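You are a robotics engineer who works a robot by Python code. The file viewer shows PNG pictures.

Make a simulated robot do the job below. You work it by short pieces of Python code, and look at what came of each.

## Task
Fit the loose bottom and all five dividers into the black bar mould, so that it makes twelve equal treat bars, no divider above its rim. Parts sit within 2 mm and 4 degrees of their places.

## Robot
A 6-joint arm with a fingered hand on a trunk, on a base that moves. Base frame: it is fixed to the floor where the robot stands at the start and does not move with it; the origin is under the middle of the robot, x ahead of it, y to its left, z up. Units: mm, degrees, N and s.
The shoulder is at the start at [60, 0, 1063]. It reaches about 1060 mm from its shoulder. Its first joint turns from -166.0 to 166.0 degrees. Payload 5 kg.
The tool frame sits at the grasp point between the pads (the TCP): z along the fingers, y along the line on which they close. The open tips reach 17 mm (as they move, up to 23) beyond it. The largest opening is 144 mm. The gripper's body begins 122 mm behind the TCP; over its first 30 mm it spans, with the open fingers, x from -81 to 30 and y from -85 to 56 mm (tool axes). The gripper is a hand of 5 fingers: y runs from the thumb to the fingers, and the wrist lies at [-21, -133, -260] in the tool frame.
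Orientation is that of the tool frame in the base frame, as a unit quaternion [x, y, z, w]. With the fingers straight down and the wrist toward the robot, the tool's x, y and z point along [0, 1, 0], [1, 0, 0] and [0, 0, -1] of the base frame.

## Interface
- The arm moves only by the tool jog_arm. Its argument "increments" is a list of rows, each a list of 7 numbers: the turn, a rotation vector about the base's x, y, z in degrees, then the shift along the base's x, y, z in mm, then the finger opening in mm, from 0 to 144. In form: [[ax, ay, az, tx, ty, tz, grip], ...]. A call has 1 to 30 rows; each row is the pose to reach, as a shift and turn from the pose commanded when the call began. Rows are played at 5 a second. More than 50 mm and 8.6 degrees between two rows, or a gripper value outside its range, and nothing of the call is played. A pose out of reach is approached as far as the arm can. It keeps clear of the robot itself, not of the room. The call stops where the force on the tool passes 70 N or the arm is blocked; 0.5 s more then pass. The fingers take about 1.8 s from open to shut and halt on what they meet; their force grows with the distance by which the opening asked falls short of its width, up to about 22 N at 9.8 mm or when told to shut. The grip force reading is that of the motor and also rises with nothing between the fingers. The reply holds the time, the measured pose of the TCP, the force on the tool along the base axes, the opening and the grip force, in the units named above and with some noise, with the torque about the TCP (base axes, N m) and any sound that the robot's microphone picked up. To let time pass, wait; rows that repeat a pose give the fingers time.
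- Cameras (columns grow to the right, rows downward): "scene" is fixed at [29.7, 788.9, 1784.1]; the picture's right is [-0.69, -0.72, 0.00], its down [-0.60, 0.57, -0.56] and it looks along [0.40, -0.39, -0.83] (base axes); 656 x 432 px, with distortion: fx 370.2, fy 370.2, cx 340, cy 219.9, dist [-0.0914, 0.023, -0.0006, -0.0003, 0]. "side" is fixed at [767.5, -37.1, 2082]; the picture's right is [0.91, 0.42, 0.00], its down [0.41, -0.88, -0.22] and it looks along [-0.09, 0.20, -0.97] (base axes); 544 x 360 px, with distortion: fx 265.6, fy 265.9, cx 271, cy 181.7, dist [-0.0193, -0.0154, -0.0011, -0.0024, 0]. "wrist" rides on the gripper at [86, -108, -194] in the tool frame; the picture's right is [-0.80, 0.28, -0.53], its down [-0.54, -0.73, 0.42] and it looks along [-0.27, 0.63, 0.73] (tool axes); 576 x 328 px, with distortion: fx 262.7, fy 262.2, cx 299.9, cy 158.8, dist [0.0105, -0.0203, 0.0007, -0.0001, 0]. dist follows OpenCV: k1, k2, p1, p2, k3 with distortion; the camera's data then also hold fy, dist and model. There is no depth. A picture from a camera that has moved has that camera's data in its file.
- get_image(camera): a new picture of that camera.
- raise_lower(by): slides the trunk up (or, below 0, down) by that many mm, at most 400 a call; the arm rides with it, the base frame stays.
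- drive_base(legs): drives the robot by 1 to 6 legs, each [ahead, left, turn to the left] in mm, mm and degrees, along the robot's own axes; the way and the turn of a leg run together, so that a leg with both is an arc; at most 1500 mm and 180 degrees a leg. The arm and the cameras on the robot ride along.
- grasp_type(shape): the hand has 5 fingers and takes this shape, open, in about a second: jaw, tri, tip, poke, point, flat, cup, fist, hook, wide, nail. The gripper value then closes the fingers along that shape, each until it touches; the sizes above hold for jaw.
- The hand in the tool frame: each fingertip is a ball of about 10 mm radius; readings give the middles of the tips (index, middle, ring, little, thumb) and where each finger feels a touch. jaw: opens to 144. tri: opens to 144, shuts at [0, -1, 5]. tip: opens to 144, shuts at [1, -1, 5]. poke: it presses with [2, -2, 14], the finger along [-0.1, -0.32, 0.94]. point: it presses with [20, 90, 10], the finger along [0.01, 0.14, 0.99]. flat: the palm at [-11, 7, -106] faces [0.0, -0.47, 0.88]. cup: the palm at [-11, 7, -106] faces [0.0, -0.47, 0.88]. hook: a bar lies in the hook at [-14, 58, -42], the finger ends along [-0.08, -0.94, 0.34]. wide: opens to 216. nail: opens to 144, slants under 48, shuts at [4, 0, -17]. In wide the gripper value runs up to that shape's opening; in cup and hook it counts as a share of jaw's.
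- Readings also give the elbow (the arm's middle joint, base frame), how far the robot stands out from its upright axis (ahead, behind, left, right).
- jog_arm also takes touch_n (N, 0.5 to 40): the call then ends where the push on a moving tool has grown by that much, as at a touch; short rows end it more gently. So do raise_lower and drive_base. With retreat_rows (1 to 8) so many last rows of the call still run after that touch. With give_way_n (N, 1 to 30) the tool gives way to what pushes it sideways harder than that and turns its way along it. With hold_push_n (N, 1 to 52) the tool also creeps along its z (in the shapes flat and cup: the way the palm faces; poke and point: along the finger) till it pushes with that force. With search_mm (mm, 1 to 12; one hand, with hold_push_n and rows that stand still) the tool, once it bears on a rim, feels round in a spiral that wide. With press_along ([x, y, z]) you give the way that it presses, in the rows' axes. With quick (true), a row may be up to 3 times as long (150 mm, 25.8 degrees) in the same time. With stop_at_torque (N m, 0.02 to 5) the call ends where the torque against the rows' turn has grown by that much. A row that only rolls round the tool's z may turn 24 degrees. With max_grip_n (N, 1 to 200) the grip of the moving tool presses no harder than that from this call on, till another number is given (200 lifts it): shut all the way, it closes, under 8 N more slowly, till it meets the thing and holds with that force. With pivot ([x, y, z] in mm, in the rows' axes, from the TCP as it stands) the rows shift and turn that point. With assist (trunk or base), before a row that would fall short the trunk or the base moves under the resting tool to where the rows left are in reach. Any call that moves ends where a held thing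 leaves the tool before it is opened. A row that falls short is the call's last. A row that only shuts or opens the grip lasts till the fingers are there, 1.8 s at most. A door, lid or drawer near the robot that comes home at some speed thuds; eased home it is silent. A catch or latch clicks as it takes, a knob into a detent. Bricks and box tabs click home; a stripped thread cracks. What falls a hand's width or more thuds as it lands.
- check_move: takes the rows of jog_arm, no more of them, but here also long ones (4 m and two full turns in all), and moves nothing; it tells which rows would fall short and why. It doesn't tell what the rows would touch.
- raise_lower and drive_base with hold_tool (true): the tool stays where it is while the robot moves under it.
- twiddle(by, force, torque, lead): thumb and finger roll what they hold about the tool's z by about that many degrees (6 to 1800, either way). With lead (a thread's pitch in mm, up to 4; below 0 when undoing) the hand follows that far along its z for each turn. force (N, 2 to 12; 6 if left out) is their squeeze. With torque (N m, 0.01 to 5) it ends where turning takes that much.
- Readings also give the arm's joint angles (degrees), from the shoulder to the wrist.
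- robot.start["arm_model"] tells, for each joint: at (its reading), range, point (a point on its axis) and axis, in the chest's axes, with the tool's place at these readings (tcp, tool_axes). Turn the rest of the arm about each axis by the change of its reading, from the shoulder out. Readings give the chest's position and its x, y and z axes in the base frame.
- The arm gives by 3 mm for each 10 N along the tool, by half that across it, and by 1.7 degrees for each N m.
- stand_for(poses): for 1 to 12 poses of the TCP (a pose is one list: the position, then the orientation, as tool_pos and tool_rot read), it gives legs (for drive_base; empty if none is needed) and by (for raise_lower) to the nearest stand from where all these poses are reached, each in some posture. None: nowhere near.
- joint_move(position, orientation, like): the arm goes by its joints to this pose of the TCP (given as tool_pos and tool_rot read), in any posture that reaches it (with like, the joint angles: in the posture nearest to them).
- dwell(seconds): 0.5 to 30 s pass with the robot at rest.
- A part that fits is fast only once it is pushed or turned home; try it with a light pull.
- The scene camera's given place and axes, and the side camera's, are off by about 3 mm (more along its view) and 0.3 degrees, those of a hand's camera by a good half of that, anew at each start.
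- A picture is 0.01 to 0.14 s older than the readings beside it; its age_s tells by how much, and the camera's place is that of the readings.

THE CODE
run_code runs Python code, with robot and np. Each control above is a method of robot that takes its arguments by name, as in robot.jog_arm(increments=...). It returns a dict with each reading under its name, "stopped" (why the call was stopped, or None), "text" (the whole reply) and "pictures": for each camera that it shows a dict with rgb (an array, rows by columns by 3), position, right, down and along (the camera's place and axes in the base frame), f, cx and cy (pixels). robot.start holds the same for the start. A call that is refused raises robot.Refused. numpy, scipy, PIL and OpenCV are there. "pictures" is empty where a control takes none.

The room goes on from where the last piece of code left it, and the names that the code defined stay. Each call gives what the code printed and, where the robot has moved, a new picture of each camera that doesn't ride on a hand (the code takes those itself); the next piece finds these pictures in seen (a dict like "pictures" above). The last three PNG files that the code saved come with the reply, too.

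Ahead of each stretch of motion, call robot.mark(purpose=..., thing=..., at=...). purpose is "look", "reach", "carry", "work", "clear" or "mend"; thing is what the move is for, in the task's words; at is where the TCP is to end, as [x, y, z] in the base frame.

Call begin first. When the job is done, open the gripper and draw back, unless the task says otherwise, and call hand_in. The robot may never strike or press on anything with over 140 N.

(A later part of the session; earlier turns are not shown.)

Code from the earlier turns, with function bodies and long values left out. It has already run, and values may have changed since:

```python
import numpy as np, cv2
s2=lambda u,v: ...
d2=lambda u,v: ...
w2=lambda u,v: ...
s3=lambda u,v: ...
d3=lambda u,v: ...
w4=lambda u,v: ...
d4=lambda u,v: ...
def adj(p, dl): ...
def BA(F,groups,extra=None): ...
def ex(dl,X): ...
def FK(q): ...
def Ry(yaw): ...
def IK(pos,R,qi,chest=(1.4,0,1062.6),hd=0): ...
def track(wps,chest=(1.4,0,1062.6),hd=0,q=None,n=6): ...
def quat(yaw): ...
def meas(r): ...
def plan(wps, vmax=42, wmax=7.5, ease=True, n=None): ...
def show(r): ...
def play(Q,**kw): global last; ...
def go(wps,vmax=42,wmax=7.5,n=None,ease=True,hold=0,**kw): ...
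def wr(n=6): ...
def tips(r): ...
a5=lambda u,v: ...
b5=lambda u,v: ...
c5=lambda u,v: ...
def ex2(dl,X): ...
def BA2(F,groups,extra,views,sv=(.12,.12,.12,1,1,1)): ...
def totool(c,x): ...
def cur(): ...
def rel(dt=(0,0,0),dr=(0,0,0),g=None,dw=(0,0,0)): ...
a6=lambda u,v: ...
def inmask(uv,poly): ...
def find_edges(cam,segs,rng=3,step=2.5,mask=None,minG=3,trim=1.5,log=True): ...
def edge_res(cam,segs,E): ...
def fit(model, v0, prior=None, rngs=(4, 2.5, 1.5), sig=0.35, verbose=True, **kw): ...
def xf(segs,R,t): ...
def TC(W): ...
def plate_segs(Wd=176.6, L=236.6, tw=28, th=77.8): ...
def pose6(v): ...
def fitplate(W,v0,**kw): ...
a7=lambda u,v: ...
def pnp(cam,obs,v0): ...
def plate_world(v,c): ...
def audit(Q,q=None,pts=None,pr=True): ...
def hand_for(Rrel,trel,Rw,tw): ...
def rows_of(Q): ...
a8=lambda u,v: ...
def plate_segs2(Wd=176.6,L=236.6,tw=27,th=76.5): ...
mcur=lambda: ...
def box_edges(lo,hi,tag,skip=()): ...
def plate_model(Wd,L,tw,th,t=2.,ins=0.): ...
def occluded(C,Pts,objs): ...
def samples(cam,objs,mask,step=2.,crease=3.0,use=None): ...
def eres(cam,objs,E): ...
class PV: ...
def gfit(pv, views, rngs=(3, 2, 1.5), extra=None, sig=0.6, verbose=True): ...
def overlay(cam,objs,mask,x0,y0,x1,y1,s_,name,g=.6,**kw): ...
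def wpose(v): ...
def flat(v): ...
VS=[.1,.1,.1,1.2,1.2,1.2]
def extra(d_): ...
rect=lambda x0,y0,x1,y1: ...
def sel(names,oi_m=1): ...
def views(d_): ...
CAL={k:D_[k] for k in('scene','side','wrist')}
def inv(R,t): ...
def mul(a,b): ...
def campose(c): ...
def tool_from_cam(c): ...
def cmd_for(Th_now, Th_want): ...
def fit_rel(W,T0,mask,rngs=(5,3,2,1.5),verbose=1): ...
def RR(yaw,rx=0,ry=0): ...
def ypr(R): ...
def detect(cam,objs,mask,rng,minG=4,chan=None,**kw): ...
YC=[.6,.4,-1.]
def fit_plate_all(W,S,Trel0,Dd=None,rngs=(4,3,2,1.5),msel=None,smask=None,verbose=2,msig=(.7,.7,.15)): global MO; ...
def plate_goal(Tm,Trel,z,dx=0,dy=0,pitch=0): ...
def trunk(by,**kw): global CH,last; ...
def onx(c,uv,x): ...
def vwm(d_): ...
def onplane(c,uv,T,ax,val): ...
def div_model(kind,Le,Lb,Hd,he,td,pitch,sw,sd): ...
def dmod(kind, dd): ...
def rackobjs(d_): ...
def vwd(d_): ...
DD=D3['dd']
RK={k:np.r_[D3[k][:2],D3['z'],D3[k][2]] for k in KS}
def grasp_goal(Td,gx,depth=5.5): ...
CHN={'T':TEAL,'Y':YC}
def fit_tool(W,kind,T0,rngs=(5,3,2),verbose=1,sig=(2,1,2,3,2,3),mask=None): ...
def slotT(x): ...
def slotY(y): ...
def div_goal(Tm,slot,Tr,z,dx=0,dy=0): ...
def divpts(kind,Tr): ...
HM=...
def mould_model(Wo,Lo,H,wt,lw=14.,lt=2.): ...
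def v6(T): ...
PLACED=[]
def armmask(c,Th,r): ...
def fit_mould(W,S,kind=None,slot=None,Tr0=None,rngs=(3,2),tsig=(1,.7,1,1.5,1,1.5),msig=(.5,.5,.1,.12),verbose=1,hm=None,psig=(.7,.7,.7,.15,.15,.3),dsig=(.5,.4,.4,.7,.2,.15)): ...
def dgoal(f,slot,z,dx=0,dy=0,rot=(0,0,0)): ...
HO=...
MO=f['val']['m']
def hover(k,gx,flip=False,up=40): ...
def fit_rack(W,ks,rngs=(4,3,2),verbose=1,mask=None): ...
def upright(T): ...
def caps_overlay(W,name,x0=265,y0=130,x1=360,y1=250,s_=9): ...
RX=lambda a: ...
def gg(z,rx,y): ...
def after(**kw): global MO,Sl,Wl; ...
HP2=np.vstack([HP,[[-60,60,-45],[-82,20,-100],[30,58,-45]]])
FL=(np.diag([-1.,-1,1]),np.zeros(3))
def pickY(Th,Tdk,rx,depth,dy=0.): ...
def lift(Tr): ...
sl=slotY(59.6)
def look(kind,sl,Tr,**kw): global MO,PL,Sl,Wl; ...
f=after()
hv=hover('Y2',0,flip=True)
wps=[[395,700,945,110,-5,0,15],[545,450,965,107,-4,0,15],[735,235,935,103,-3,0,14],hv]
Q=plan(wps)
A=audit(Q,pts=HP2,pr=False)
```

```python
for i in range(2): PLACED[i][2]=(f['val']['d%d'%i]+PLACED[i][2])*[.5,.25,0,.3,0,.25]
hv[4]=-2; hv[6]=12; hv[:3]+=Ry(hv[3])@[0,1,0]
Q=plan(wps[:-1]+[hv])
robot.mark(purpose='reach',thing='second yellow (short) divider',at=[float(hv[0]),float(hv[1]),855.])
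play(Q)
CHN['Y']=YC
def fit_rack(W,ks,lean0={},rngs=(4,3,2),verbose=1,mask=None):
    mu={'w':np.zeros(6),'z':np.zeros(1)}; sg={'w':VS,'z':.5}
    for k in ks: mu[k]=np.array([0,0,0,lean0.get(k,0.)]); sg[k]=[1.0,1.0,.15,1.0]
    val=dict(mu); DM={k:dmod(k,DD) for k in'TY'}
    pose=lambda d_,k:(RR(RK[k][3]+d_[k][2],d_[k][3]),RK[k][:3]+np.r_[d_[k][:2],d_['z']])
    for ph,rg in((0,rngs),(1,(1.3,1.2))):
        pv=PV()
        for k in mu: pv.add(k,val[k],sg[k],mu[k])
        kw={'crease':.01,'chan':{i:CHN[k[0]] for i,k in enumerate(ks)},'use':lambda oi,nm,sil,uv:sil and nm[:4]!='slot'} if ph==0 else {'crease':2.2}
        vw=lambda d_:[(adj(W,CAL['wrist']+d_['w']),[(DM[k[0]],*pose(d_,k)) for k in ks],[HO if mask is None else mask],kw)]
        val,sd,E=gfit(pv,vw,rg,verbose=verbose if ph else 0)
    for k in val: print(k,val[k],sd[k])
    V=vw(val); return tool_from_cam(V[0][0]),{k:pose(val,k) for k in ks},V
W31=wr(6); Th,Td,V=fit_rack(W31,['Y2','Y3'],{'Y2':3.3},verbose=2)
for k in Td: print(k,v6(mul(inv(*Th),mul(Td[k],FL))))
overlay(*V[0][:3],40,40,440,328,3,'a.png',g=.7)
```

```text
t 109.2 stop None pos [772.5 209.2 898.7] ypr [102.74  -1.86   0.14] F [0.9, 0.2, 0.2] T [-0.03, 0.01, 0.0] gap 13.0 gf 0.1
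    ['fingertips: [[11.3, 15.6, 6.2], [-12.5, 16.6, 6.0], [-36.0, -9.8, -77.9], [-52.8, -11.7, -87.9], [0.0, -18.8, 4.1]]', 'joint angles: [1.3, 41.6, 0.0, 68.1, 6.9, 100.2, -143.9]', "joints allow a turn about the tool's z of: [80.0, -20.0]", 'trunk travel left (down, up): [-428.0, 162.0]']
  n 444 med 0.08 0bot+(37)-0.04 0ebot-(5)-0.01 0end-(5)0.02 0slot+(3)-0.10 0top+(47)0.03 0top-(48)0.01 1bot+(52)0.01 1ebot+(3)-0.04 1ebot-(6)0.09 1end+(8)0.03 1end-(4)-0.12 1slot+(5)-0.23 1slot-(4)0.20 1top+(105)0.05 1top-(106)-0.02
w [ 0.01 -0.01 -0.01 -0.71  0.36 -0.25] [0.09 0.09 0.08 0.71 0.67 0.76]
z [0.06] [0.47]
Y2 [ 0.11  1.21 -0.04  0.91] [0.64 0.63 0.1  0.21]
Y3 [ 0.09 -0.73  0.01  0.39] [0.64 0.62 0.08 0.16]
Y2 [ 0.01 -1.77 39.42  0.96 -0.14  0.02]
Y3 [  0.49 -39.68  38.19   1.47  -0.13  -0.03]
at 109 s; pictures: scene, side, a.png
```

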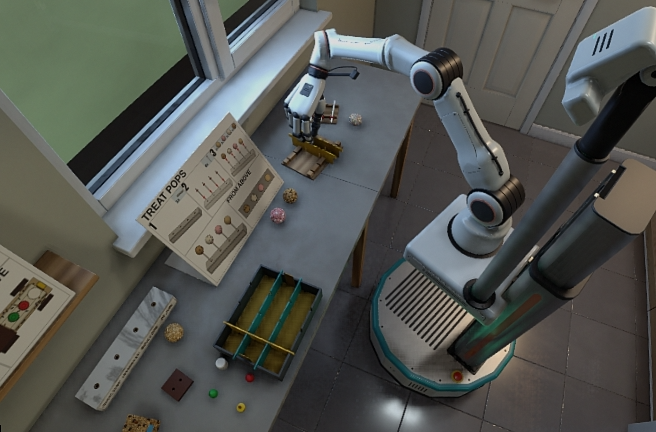

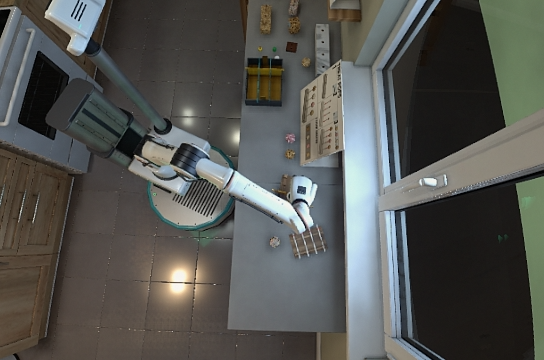

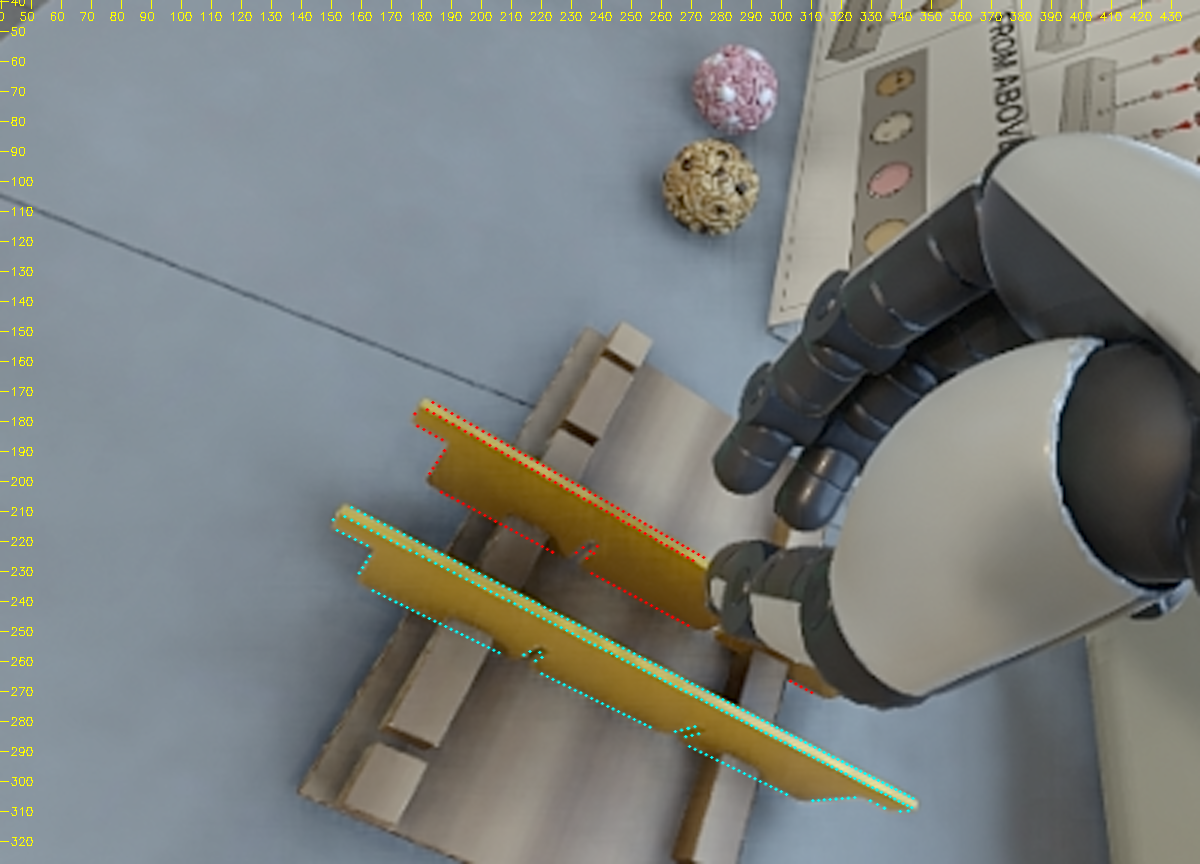

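```python
Tr=pickY(Th,Td['Y2'],-2,4.8,dy=1.0)
robot.mark(purpose='carry',thing='second yellow (short) divider',at=[390,699,852])
Tr=lift(Tr)
def carryY(Tr,sl,w1):
    Tm=flat(MO); h=div_goal(Tm,sl,Tr,-60); goal=np.r_[h[1]+[0,0,-.5],ypr(h[0]),0]; print(goal)
    pre=goal.copy(); pre[:3]+=[14,-22,42]
    wps=[w1,[535,480,968,108,goal[4],0,0],pre,goal]
    Q=plan(wps); A=audit(Q,pts=np.vstack([divpts('Y',Tr),HP2]),pr=False); print(len(Q),A[:,:2].max(0),A[:,2:4].min(0),A[:,5:].min(0),A[:,5:].max(0))
    # clearance over the bottom's near tab
    tab=Tm[1]+Tm[0]@[0,-118,0]
    for v in Q:
        if abs((v[:3]-tab)@Tm[0][:,1])<30: print('over tab',v[2]-47-881)
    assert A[:,2].min()>45 and A[:,0].max()<1
    return Q
sl=slotY(0.); Q=carryY(Tr,sl,[700,255,962,104,-2,0,0])
```

```text
t 111.4 stop None pos [771.9 208.5 855.1] ypr [102.75  -1.81  -0.32] F [0.0, 0.4, -0.7] T [0.01, 0.03, -0.01] gap 13.0 gf 0.1
    ['fingertips: [[11.3, 15.6, 6.2], [-12.5, 16.6, 6.0], [-36.0, -9.8, -77.9], [-52.8, -11.7, -87.9], [0.0, -18.8, 4.1]]', 'joint angles: [1.3, 43.5, 0.0, 71.3, 10.1, 94.3, -144.9]', "joints allow a turn about the tool's z of: [80.0, -20.0]", 'trunk travel left (down, up): [-428.0, 162.0]']
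[-0.39 -0.62 -3.87  0.77  0.8  -0.27] [0.37 0.55 0.98 0.28 0.69 0.36]
[-0.62 -0.7  -3.84  0.69  0.98 -0.32] [0.32 0.46 0.82 0.25 0.61 0.32]
grip point in hand [-0.47 -0.81  5.16]
t 112.9 stop None pos [772.2 208.3 855. ] ypr [102.75  -1.8   -0.43] F [0.3, 0.3, 0.0] T [-0.03, 0.0, -0.02] gap 1.2 gf 22.1
    ['mean force: [-0.1, -0.03, 0.21]', 'fingertips: [[11.5, 8.8, 4.1], [-12.0, 8.6, 4.7], [-35.1, -8.6, -86.4], [-50.9, -8.7, -94.9], [0.5, -7.9, 3.2]]', 'touch: [[11.7, 1.9, 4.7], [-12.3, 2.5, 4.9], -, -, [-0.3, -0.8, 4.9]]', 'joint angles: [1.4, 43.5, 0.0, 71.3, 10.1, 94.3, -144.9]', "joints allow a turn about the tool's z of: [80.0, -20.0]", 'trunk travel left (down, up): [-428.0, 162.0]']
t 114.7 stop None pos [772.  208.6 933.7] ypr [102.75  -1.8   -0.43] F [-0.1, 0.0, -0.5] T [0.01, 0.03, 0.01] gap 1.1 gf 22.3
    ['fingertips: [[11.5, 8.8, 4.1], [-12.0, 8.6, 4.7], [-35.8, -5.9, -92.7], [-51.9, -8.5, -100.4], [0.5, -7.9, 3.2]]', 'touch: [[12.0, 2.0, 4.1], [-12.1, 2.5, 3.5], -, -, [-0.1, -1.8, 3.5]]', 'joint angles: [1.4, 39.6, 0.0, 66.3, 5.2, 103.6, -143.6]', "joints allow a turn about the tool's z of: [80.0, -20.0]", 'trunk travel left (down, up): [-428.0, 162.0]']
  n 113 med 0.04 
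[-0.62  0.67 -5.71  3.25  1.26 -0.58] [0.31 0.54 0.9  0.27 0.59 0.34]
  n 174 med 0.09 
[-0.64  0.86 -5.42  3.37  0.98 -0.4 ] [0.28 0.47 0.8  0.25 0.55 0.33]
[389.42 698.14 911.27 112.73  -3.37  -0.97   0.  ]
18 [0.   7.08] [ 73.96 866.24] [ -57.51   13.48    0.     68.13    5.44   53.51 -143.46] [  1.03  38.23   0.   101.05  32.75 103.58 -97.72]
over tab 37.207247640378114
over tab 34.67277923371091
at 115 s; pictures: scene, side, a.png
```

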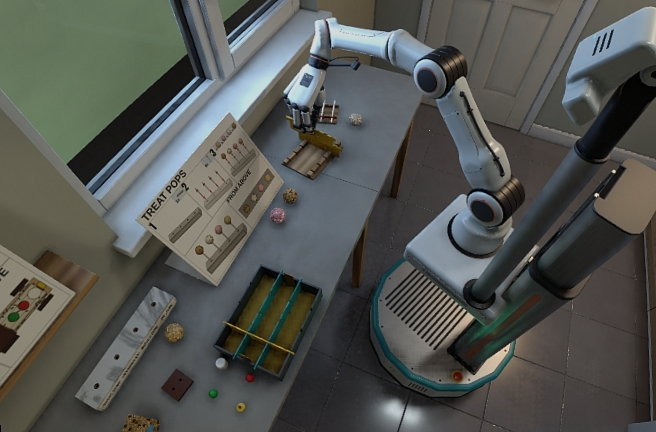

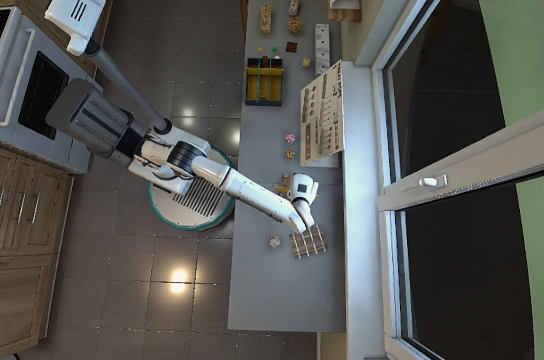

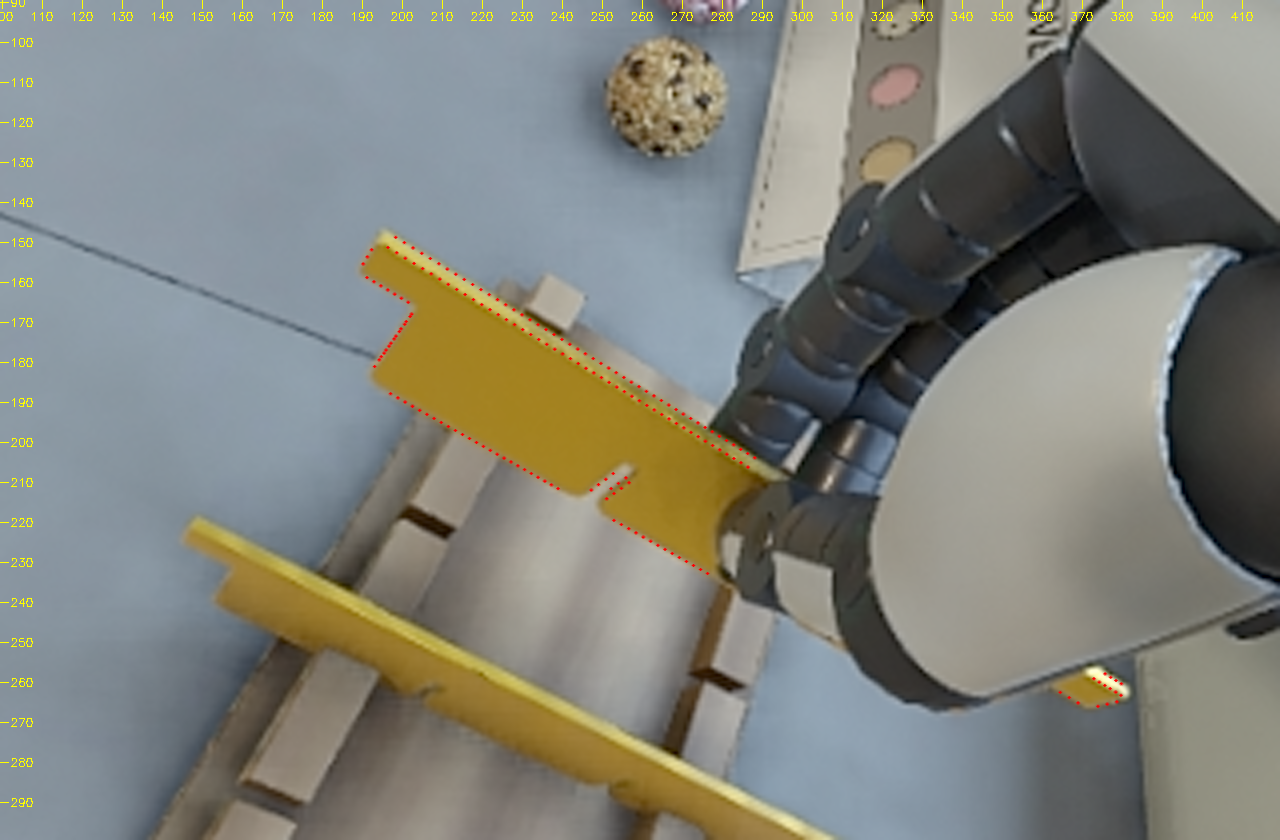

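```python
play(Q)
CHN['Y']=[.6,.5,-.6]
f=look('Y',sl,Tr,verbose=2,tsig=(.7,.6,.7,1,.7,1))
```

```text
t 119.3 stop None pos [388.7 698.4 910.7] ypr [112.65  -3.17  -1.1 ] F [-0.3, 0.3, -0.2] T [0.01, -0.02, 0.01] gap 1.1 gf 21.7
    ['fingertips: [[11.5, 8.8, 4.1], [-12.0, 8.6, 4.7], [-35.8, -5.9, -92.7], [-51.9, -8.5, -100.4], [0.5, -7.9, 3.2]]', 'touch: [[12.1, 1.8, 4.1], [-12.1, 2.2, 4.1], -, -, [0.1, -0.9, 4.2]]', 'joint angles: [-57.8, 24.6, 0.0, 93.5, 32.6, 53.2, -98.2]', "joints allow a turn about the tool's z of: [30.0, -70.0]", 'trunk travel left (down, up): [-428.0, 162.0]']
  n 691 med 0.08 0ix+(15)-0.08 0ix-(22)0.04 0iy+(21)0.02 0ox+(89)-0.03 0ox-(22)0.05 0oy+(22)-0.11 1p:x+z+(16)0.12 1p:x-z-(33)-0.03 1p:y+z-(14)0.03 1tB:x+y+(15)0.01 1tB:y+z-(3)-0.36 2slot+(4)0.23 2slot-(4)0.10 2top+(30)-0.01 2top-(31)0.05 3end+(6)0.03 3slot+(7)-0.03 3slot-(6)0.08 3top+(67)-0.01 3top-(65)0.01 4top+(37)-0.04 5bot-(39)-0.01 5ebot+(4)0.12 5ebot-(3)-0.06 5eend+(3)-0.17 5eend-(3)-0.10 5slot+(4)0.20 5slot-(3)0.04 5top+(47)0.02 5top-(51)-0.02
  n 71 med 0.08 0bx+(45)-0.01 0ix-(9)-0.08 0iy-(10)0.12 5bot+(7)-0.00
mould [389.78 698.85 857.25 113.21] [0.24 0.33 0.1  0.07] w [-0.15  0.04  0.02 -0.54  0.33 -0.18] 
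plate [   0.96 -118.73   50.27   -0.39    0.3     0.26] [0.29 0.44 0.42 0.13 0.13 0.11]
placed 0 [-0.4  -0.14  0.14 -0.15  0.02  0.  ] [0.31 0.22 0.36 0.68 0.19 0.13]
placed 1 [ 0.01 -0.24  0.1  -0.23  0.04  0.09] [0.34 0.13 0.38 0.51 0.19 0.07]
placed 2 [ 0.19  0.23 -0.18  0.02  0.04  0.03] [0.44 0.29 0.34 0.7  0.18 0.13]
in hand [-0.73  0.95 -5.49  3.72  0.92 -0.37] [0.24 0.26 0.43 0.17 0.35 0.2 ]
in slot [ -0.64   0.11 -60.     0.61  -0.31   0.25]
[[ 88.03   0.49 -59.51]
 [-89.3   -0.28 -60.49]
 [ 87.76  -0.05  -9.01]
 [-89.58  -0.82  -9.99]]
at 119 s; pictures: scene, side, a.png, b.png
```

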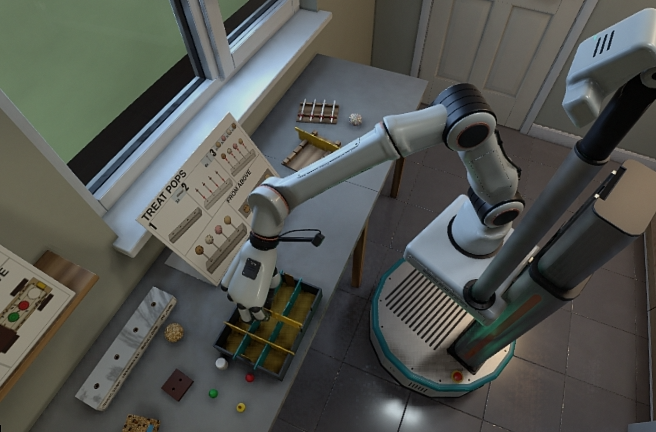

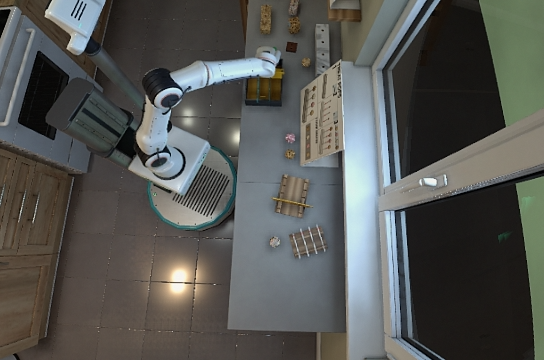

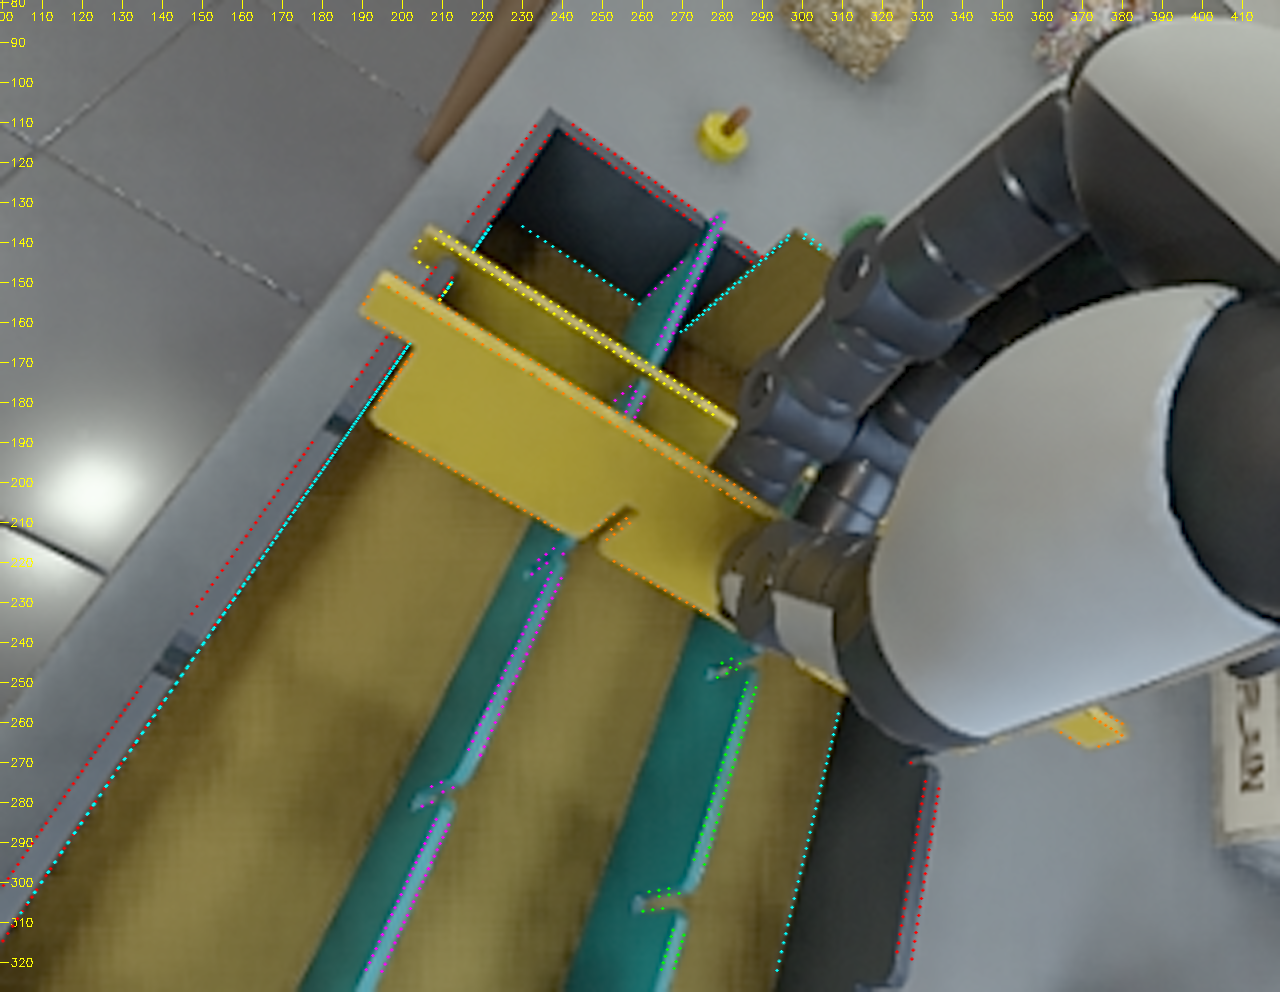

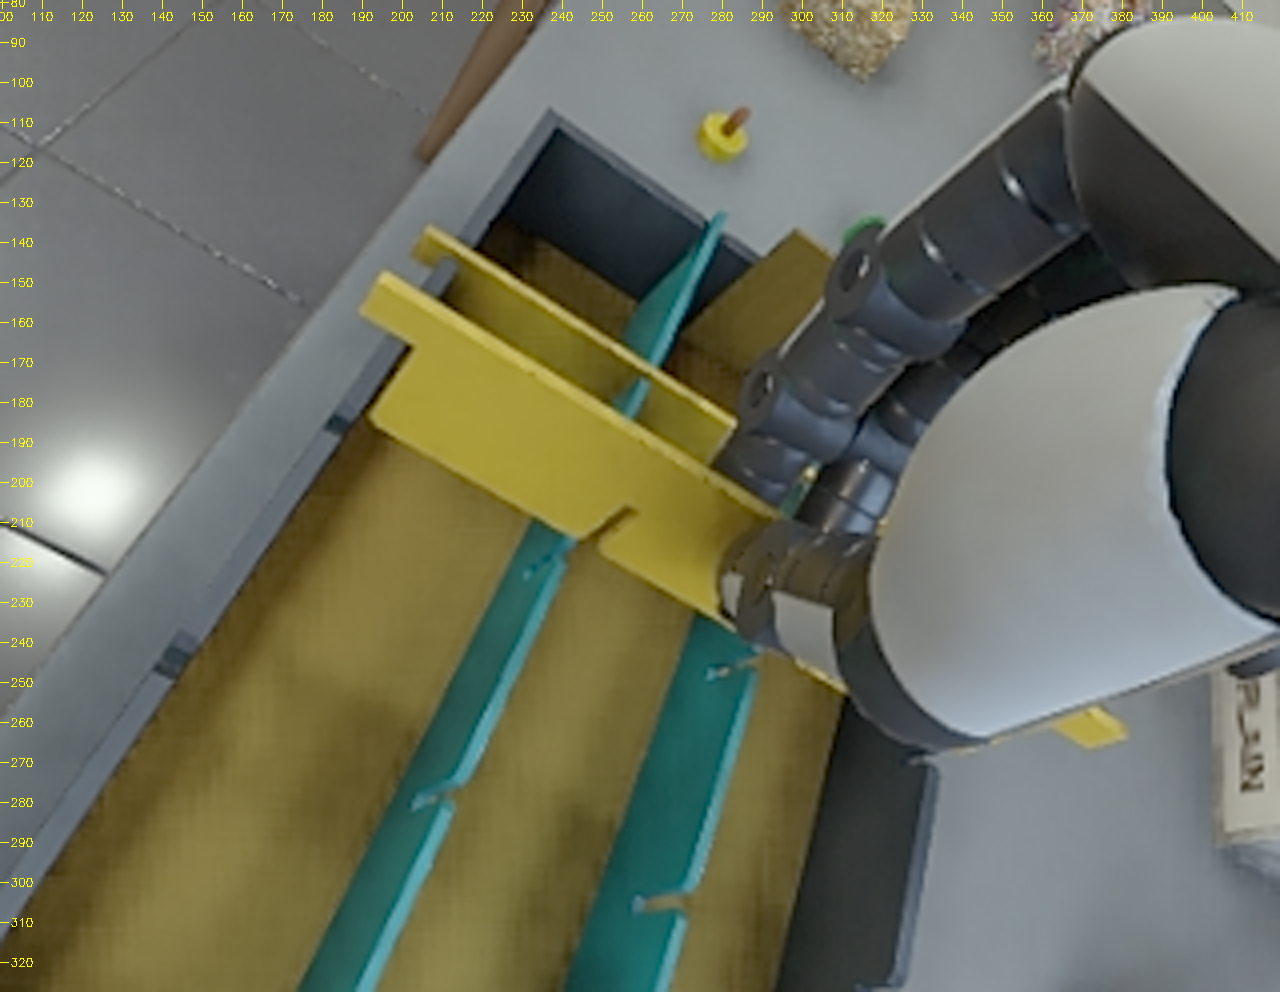

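```python
robot.mark(purpose='work',thing='second yellow (short) divider (press home)',at=[389,699,850])
Q=np.array([dgoal(f,sl,z,dx=-.1,dy=-.2) for z in(-57,-53.5,-49.5,-45,-40,-35,-30.5,-26.5,-22.5,-18.5,-15,-11.5,-8,-5,-2.5,0,1.5,2.7)])
play(Q,touch_n=8)
f=look('Y',sl,f['Tr'],tsig=(.7,.6,.7,1,.7,1))
```

```text
t 121.9 stop stopped in row 10: the force on the tool changed by as much as was asked; the commanded pose now lies on the row's line, as far along as the tool got pos [387.1 698.5 877.8] ypr [112.88  -3.66  -0.97] F [-5.0, -2.1, 2.3] T [0.03, -0.13, 0.04] gap 1.2 gf 22.2
    ['fingertips: [[12.6, 9.3, 4.8], [-13.1, 8.9, 3.9], [-35.8, -5.9, -92.7], [-51.9, -8.5, -100.4], [0.5, -7.9, 3.2]]', 'touch: [[12.3, 1.6, 5.8], [-12.3, 2.1, 4.1], -, -, [-0.6, 0.0, 4.5]]', 'joint angles: [-57.7, 26.7, 0.0, 95.7, 37.4, 50.1, -102.4]', "joints allow a turn about the tool's z of: [30.0, -70.0]", 'trunk travel left (down, up): [-428.0, 162.0]', "stopped in row 10: the force on the tool changed by as much as was asked; the commanded pose now lies on the row's line, as far along as the tool got"]
  n 738 med 0.10 
  n 68 med 0.10 
mould [389.74 698.97 857.25 113.25] [0.25 0.35 0.1  0.07] w [-0.05  0.05  0.05 -0.01  0.53 -0.82] 
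plate [   0.33 -118.51   50.5    -0.36    0.3     0.08] [0.38 0.5  0.45 0.13 0.13 0.12]
placed 0 [-0.14 -0.07  0.09 -0.1  -0.01 -0.03] [0.29 0.24 0.35 0.68 0.19 0.13]
placed 1 [ 0.41  0.24 -0.08 -0.16 -0.03 -0.02] [0.34 0.13 0.37 0.48 0.18 0.07]
placed 2 [-0.06  0.34 -0.35  0.1   0.06  0.04] [0.29 0.3  0.32 0.67 0.17 0.14]
in hand [-0.75  1.07 -5.26  2.78 -0.15 -2.06] [0.31 0.32 0.56 0.22 0.6  0.35]
in slot [  1.32   0.44 -26.66  -0.76  -1.31  -1.57]
[[ 89.93  -1.98 -24.61]
 [-87.29   2.85 -28.71]
 [ 88.78  -1.29  25.88]
 [-88.44   3.54  21.78]]
at 122 s; pictures: scene, side, a.png, b.png
```

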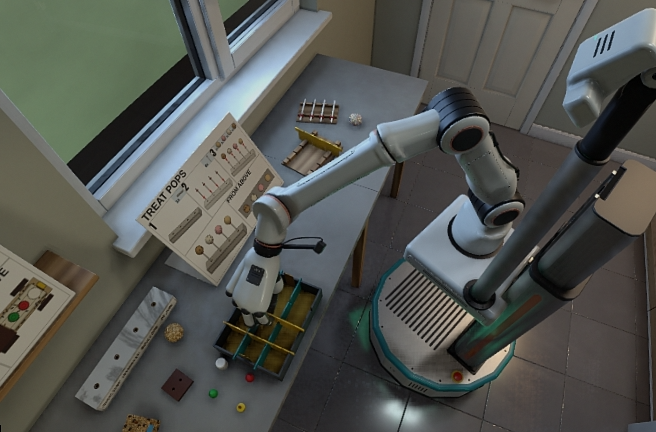

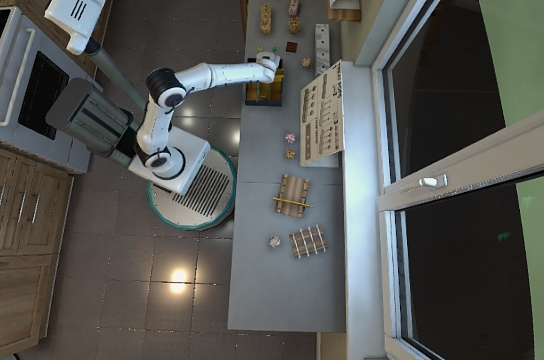

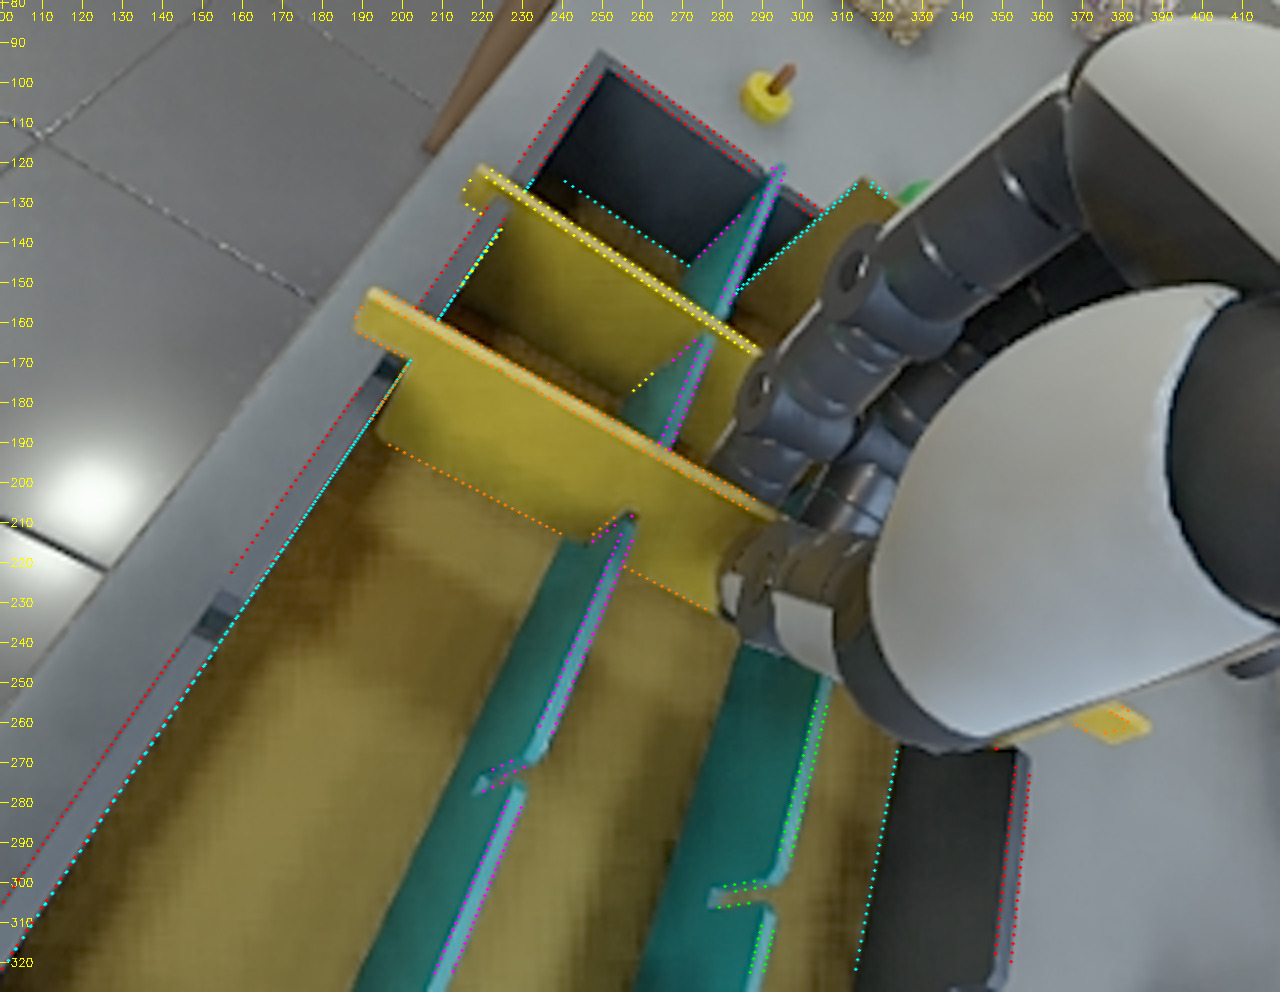

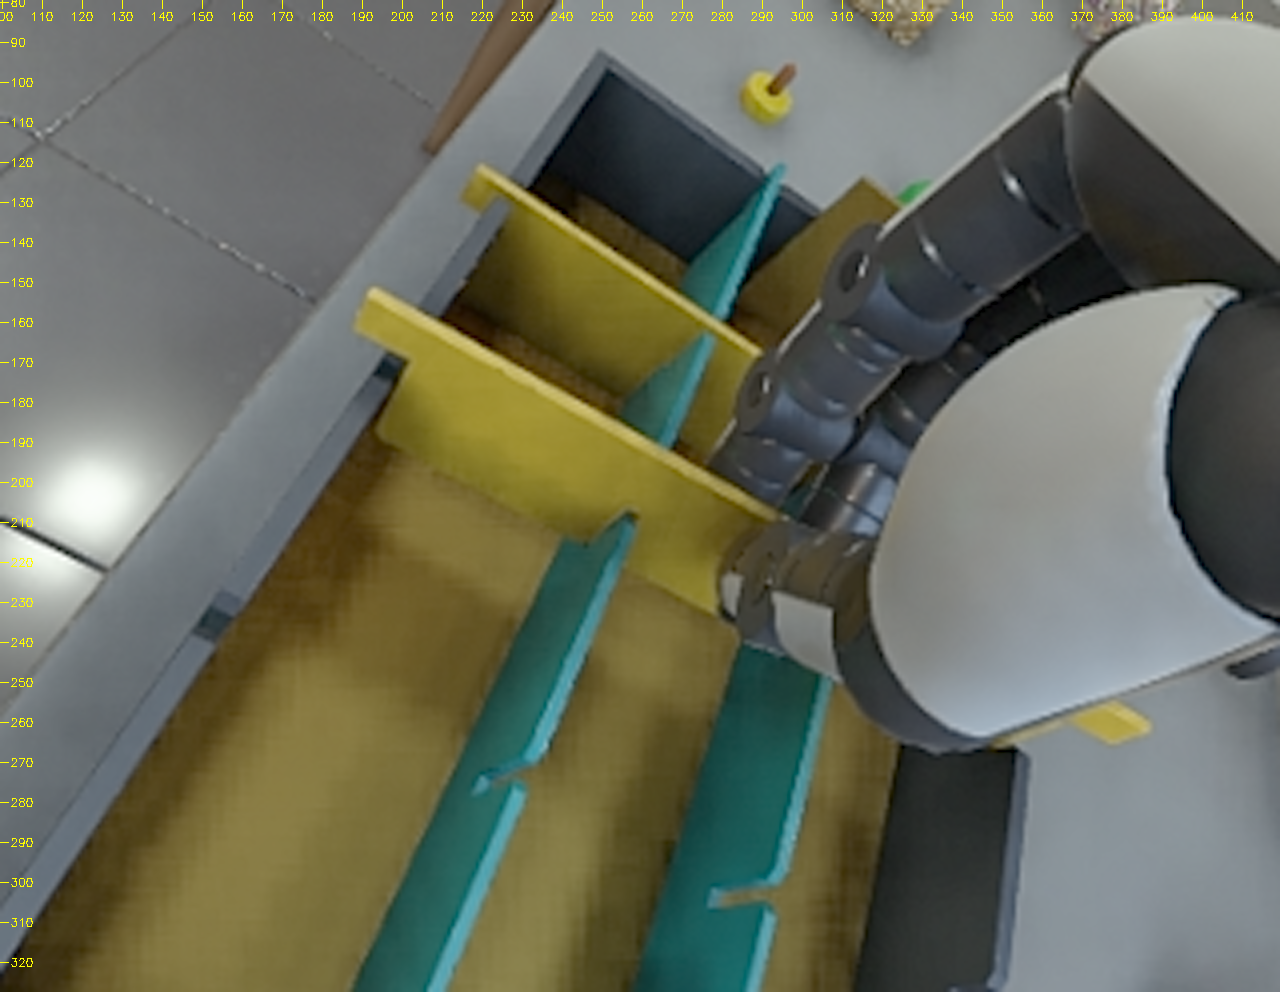

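```python
Tr2,vw=fit_tool(Wl,'Y',pose6([-.75,1,-6,2.8,-1.5,-1]),mask=[HM],verbose=2,rngs=(5,4,3,2),sig=(2,1,2,3,3,3))
f=fit_mould(Wl,Sl,'Y',sl,Tr2,tsig=(1,.7,1,1.5,1,1.5),verbose=2)
overlay(*f['V'][0][:3],170,130,410,290,5,'a.png'); overlay(*f['V'][0][:3],325,235,405,290,13,'b.png'); overlay(*f['V'][1][:3],200,270,330,385,8,'c.png')
```

```text
n 103 med 0.06 0bot-(28)-0.03 0ebot+(6)0.20 0ebot-(4)-0.01 0eend-(3)-0.03 0end+(8)-0.01 0top+(52)-0.01
[-0.06  0.87 -5.76  2.92 -3.07 -0.42] [0.42 0.52 0.92 0.27 0.69 0.41]
  n 164 med 0.07 0bot-(28)-0.03 0ebot+(6)0.18 0ebot-(4)0.04 0eend-(3)-0.08 0end+(8)0.01 0slot+(4)-0.01 0slot-(4)0.78 0top+(52)0.01 0top-(53)0.01
[-0.09  0.83 -5.78  2.92 -3.05 -0.42] [0.33 0.42 0.74 0.24 0.59 0.34]
  n 750 med 0.10 0ix+(63)0.04 0ix-(24)0.01 0iy+(23)0.14 0ox+(104)-0.08 0ox-(24)-0.03 0oy+(23)-0.05 1p:x-z-(27)-0.03 1p:y+z-(14)0.08 1tB:x+y+(15)-0.06 1tB:y+z-(3)-0.52 2slot+(5)0.04 2slot-(4)0.03 2top+(26)-0.01 2top-(27)0.03 3end+(8)0.07 3slot+(5)-0.12 3slot-(6)-0.05 3top+(78)-0.03 3top-(81)0.02 4slot+(4)0.16 4top+(35)-0.05 5bot-(28)-0.02 5ebot+(6)0.19 5ebot-(4)0.05 5eend-(3)-0.07 5top+(46)-0.00 5top-(53)0.01
  n 69 med 0.10 0bx+(45)-0.02 0ix-(9)-0.09 0iy-(9)0.13 5bot+(6)0.06
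mould [389.75 698.95 857.25 113.27] [0.25 0.34 0.1  0.07] w [-0.04  0.04  0.04  0.04  0.64 -0.91] 
plate [   0.34 -118.52   50.5    -0.36    0.3     0.09] [0.37 0.5  0.44 0.13 0.13 0.12]
placed 0 [-0.19 -0.06  0.09 -0.11 -0.01 -0.03] [0.29 0.24 0.35 0.68 0.19 0.13]
placed 1 [ 0.38  0.25 -0.08 -0.16 -0.03 -0.02] [0.34 0.13 0.37 0.48 0.18 0.07]
placed 2 [-0.07  0.33 -0.34  0.1   0.06  0.04] [0.28 0.3  0.32 0.66 0.17 0.14]
in hand [-0.05  0.82 -5.79  2.92 -3.05 -0.41] [0.38 0.31 0.55 0.21 0.45 0.26]
in slot [  2.04   0.09 -27.18  -0.63  -4.15   0.17]
[[ 90.47   0.39 -20.77]
 [-86.4   -0.21 -33.59]
 [ 86.82   0.94  29.59]
 [-90.05   0.34  16.77]]
at 122 s; pictures: a.png, b.png, c.png
```

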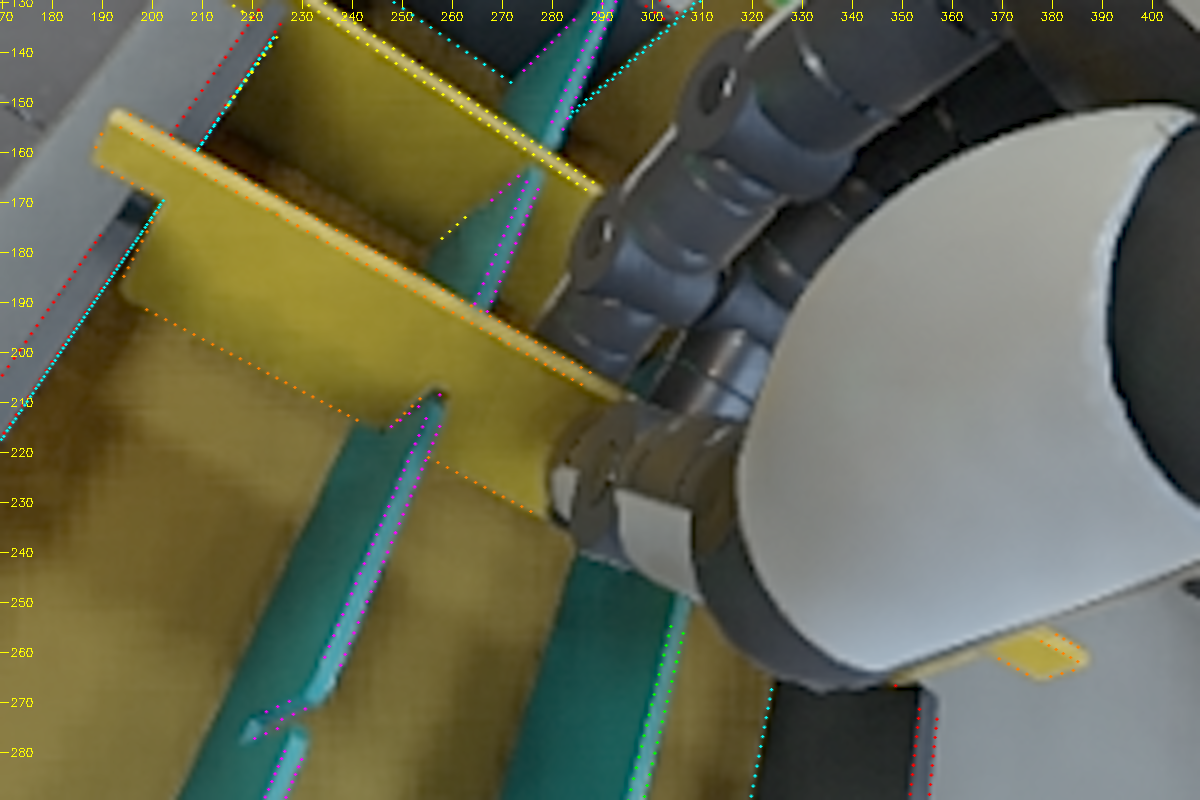

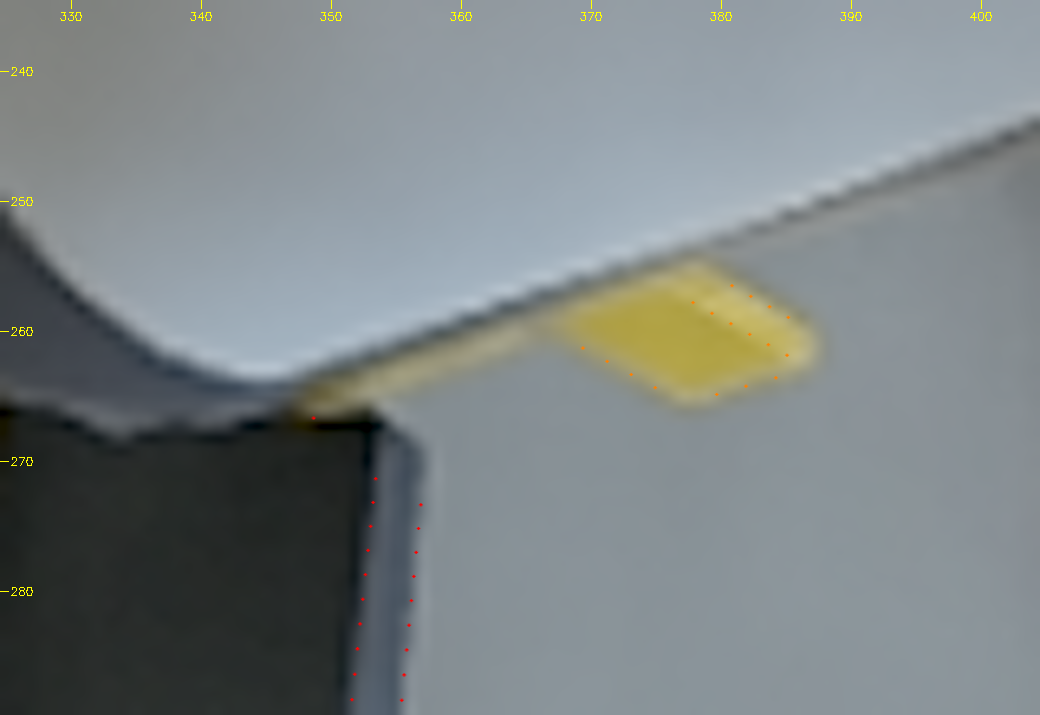

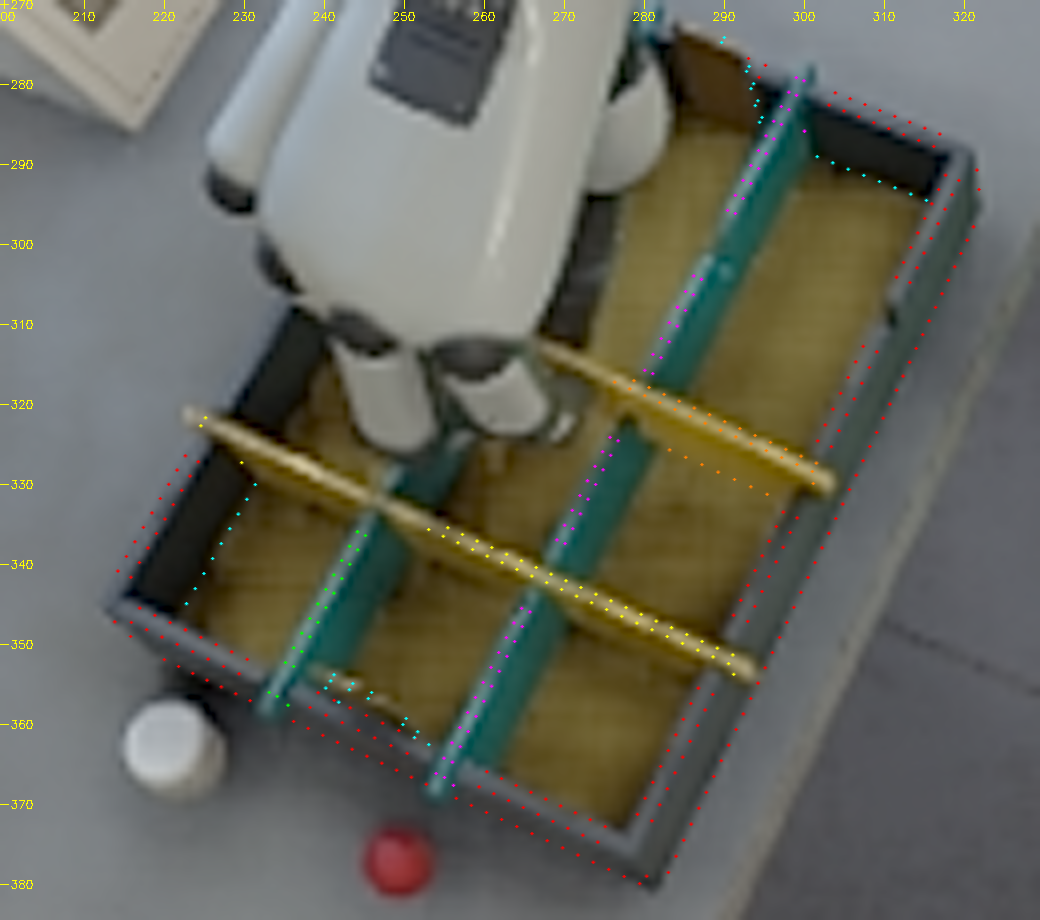

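```python
robot.mark(purpose='mend',thing='second yellow (short) divider (tilted against the wall)',at=[388,699,877])
Q=np.array([dgoal(f,sl,-27.5,dx=dx,rot=(0,ry,0)) for dx,ry in((2.3,-3),(1.8,-1.8),(1.3,-.7),(1.0,0))]); print(Q,cur())
play(Q)
f=look('Y',sl,f['Tr'],tsig=(1,.7,1,1.5,1.5,1.5),rngs=(4,3,2))
```

```text
[[386.81 698.21 878.12 112.96  -3.02   0.17   0.  ]
 [387.16 698.36 878.12 112.9   -3.01   1.37   0.  ]
 [387.52 698.51 878.13 112.84  -3.     2.47   0.  ]
 [387.73 698.6  878.13 112.81  -3.     3.17   0.  ]] [387.1  698.5  877.8  112.88  -3.66  -0.97   0.  ]
t 123.0 stop None pos [385.8 698.3 880. ] ypr [112.9   -3.18   2.98] F [-4.5, -2.2, 3.8] T [0.08, -0.15, 0.07] gap 1.6 gf 21.7
    ['fingertips: [[12.2, 9.1, 4.7], [-13.1, 8.9, 3.9], [-35.8, -5.9, -92.7], [-51.9, -8.5, -100.4], [0.5, -7.9, 3.2]]', 'touch: [[12.3, 1.7, 5.2], [-13.6, 2.1, 4.0], -, -, [-0.8, -1.1, 3.8]]', 'joint angles: [-56.8, 29.2, 0.0, 91.8, 34.2, 55.9, -100.7]', "joints allow a turn about the tool's z of: [30.0, -70.0]", 'trunk travel left (down, up): [-428.0, 162.0]']
  n 869 med 0.10 
  n 71 med 0.10 
mould [389.7  698.93 857.26 113.17] [0.25 0.35 0.1  0.07] w [-0.06  0.01 -0.06  0.12  1.66 -0.48] 
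plate [   0.91 -118.55   50.42   -0.34    0.25    0.26] [0.15 0.42 0.37 0.13 0.12 0.08]
placed 0 [-0.2  -0.03  0.06 -0.13 -0.01 -0.02] [0.3  0.22 0.36 0.68 0.19 0.13]
placed 1 [ 0.26  0.33 -0.09 -0.02 -0.   -0.04] [0.35 0.11 0.38 0.48 0.19 0.06]
placed 2 [-0.05  0.31 -0.3   0.08  0.07  0.04] [0.28 0.3  0.33 0.68 0.18 0.14]
in hand [ 0.14  0.62 -6.13  2.81 -5.8  -0.19] [0.3  0.27 0.5  0.2  0.4  0.23]
in slot [  0.9   -0.01 -28.93  -0.38  -2.89  -0.04]
[[ 89.46  -0.05 -24.45]
 [-87.65   0.04 -33.41]
 [ 86.91   0.28  25.98]
 [-90.2    0.37  17.03]]
at 123 s; pictures: scene, side, a.png, b.png
```

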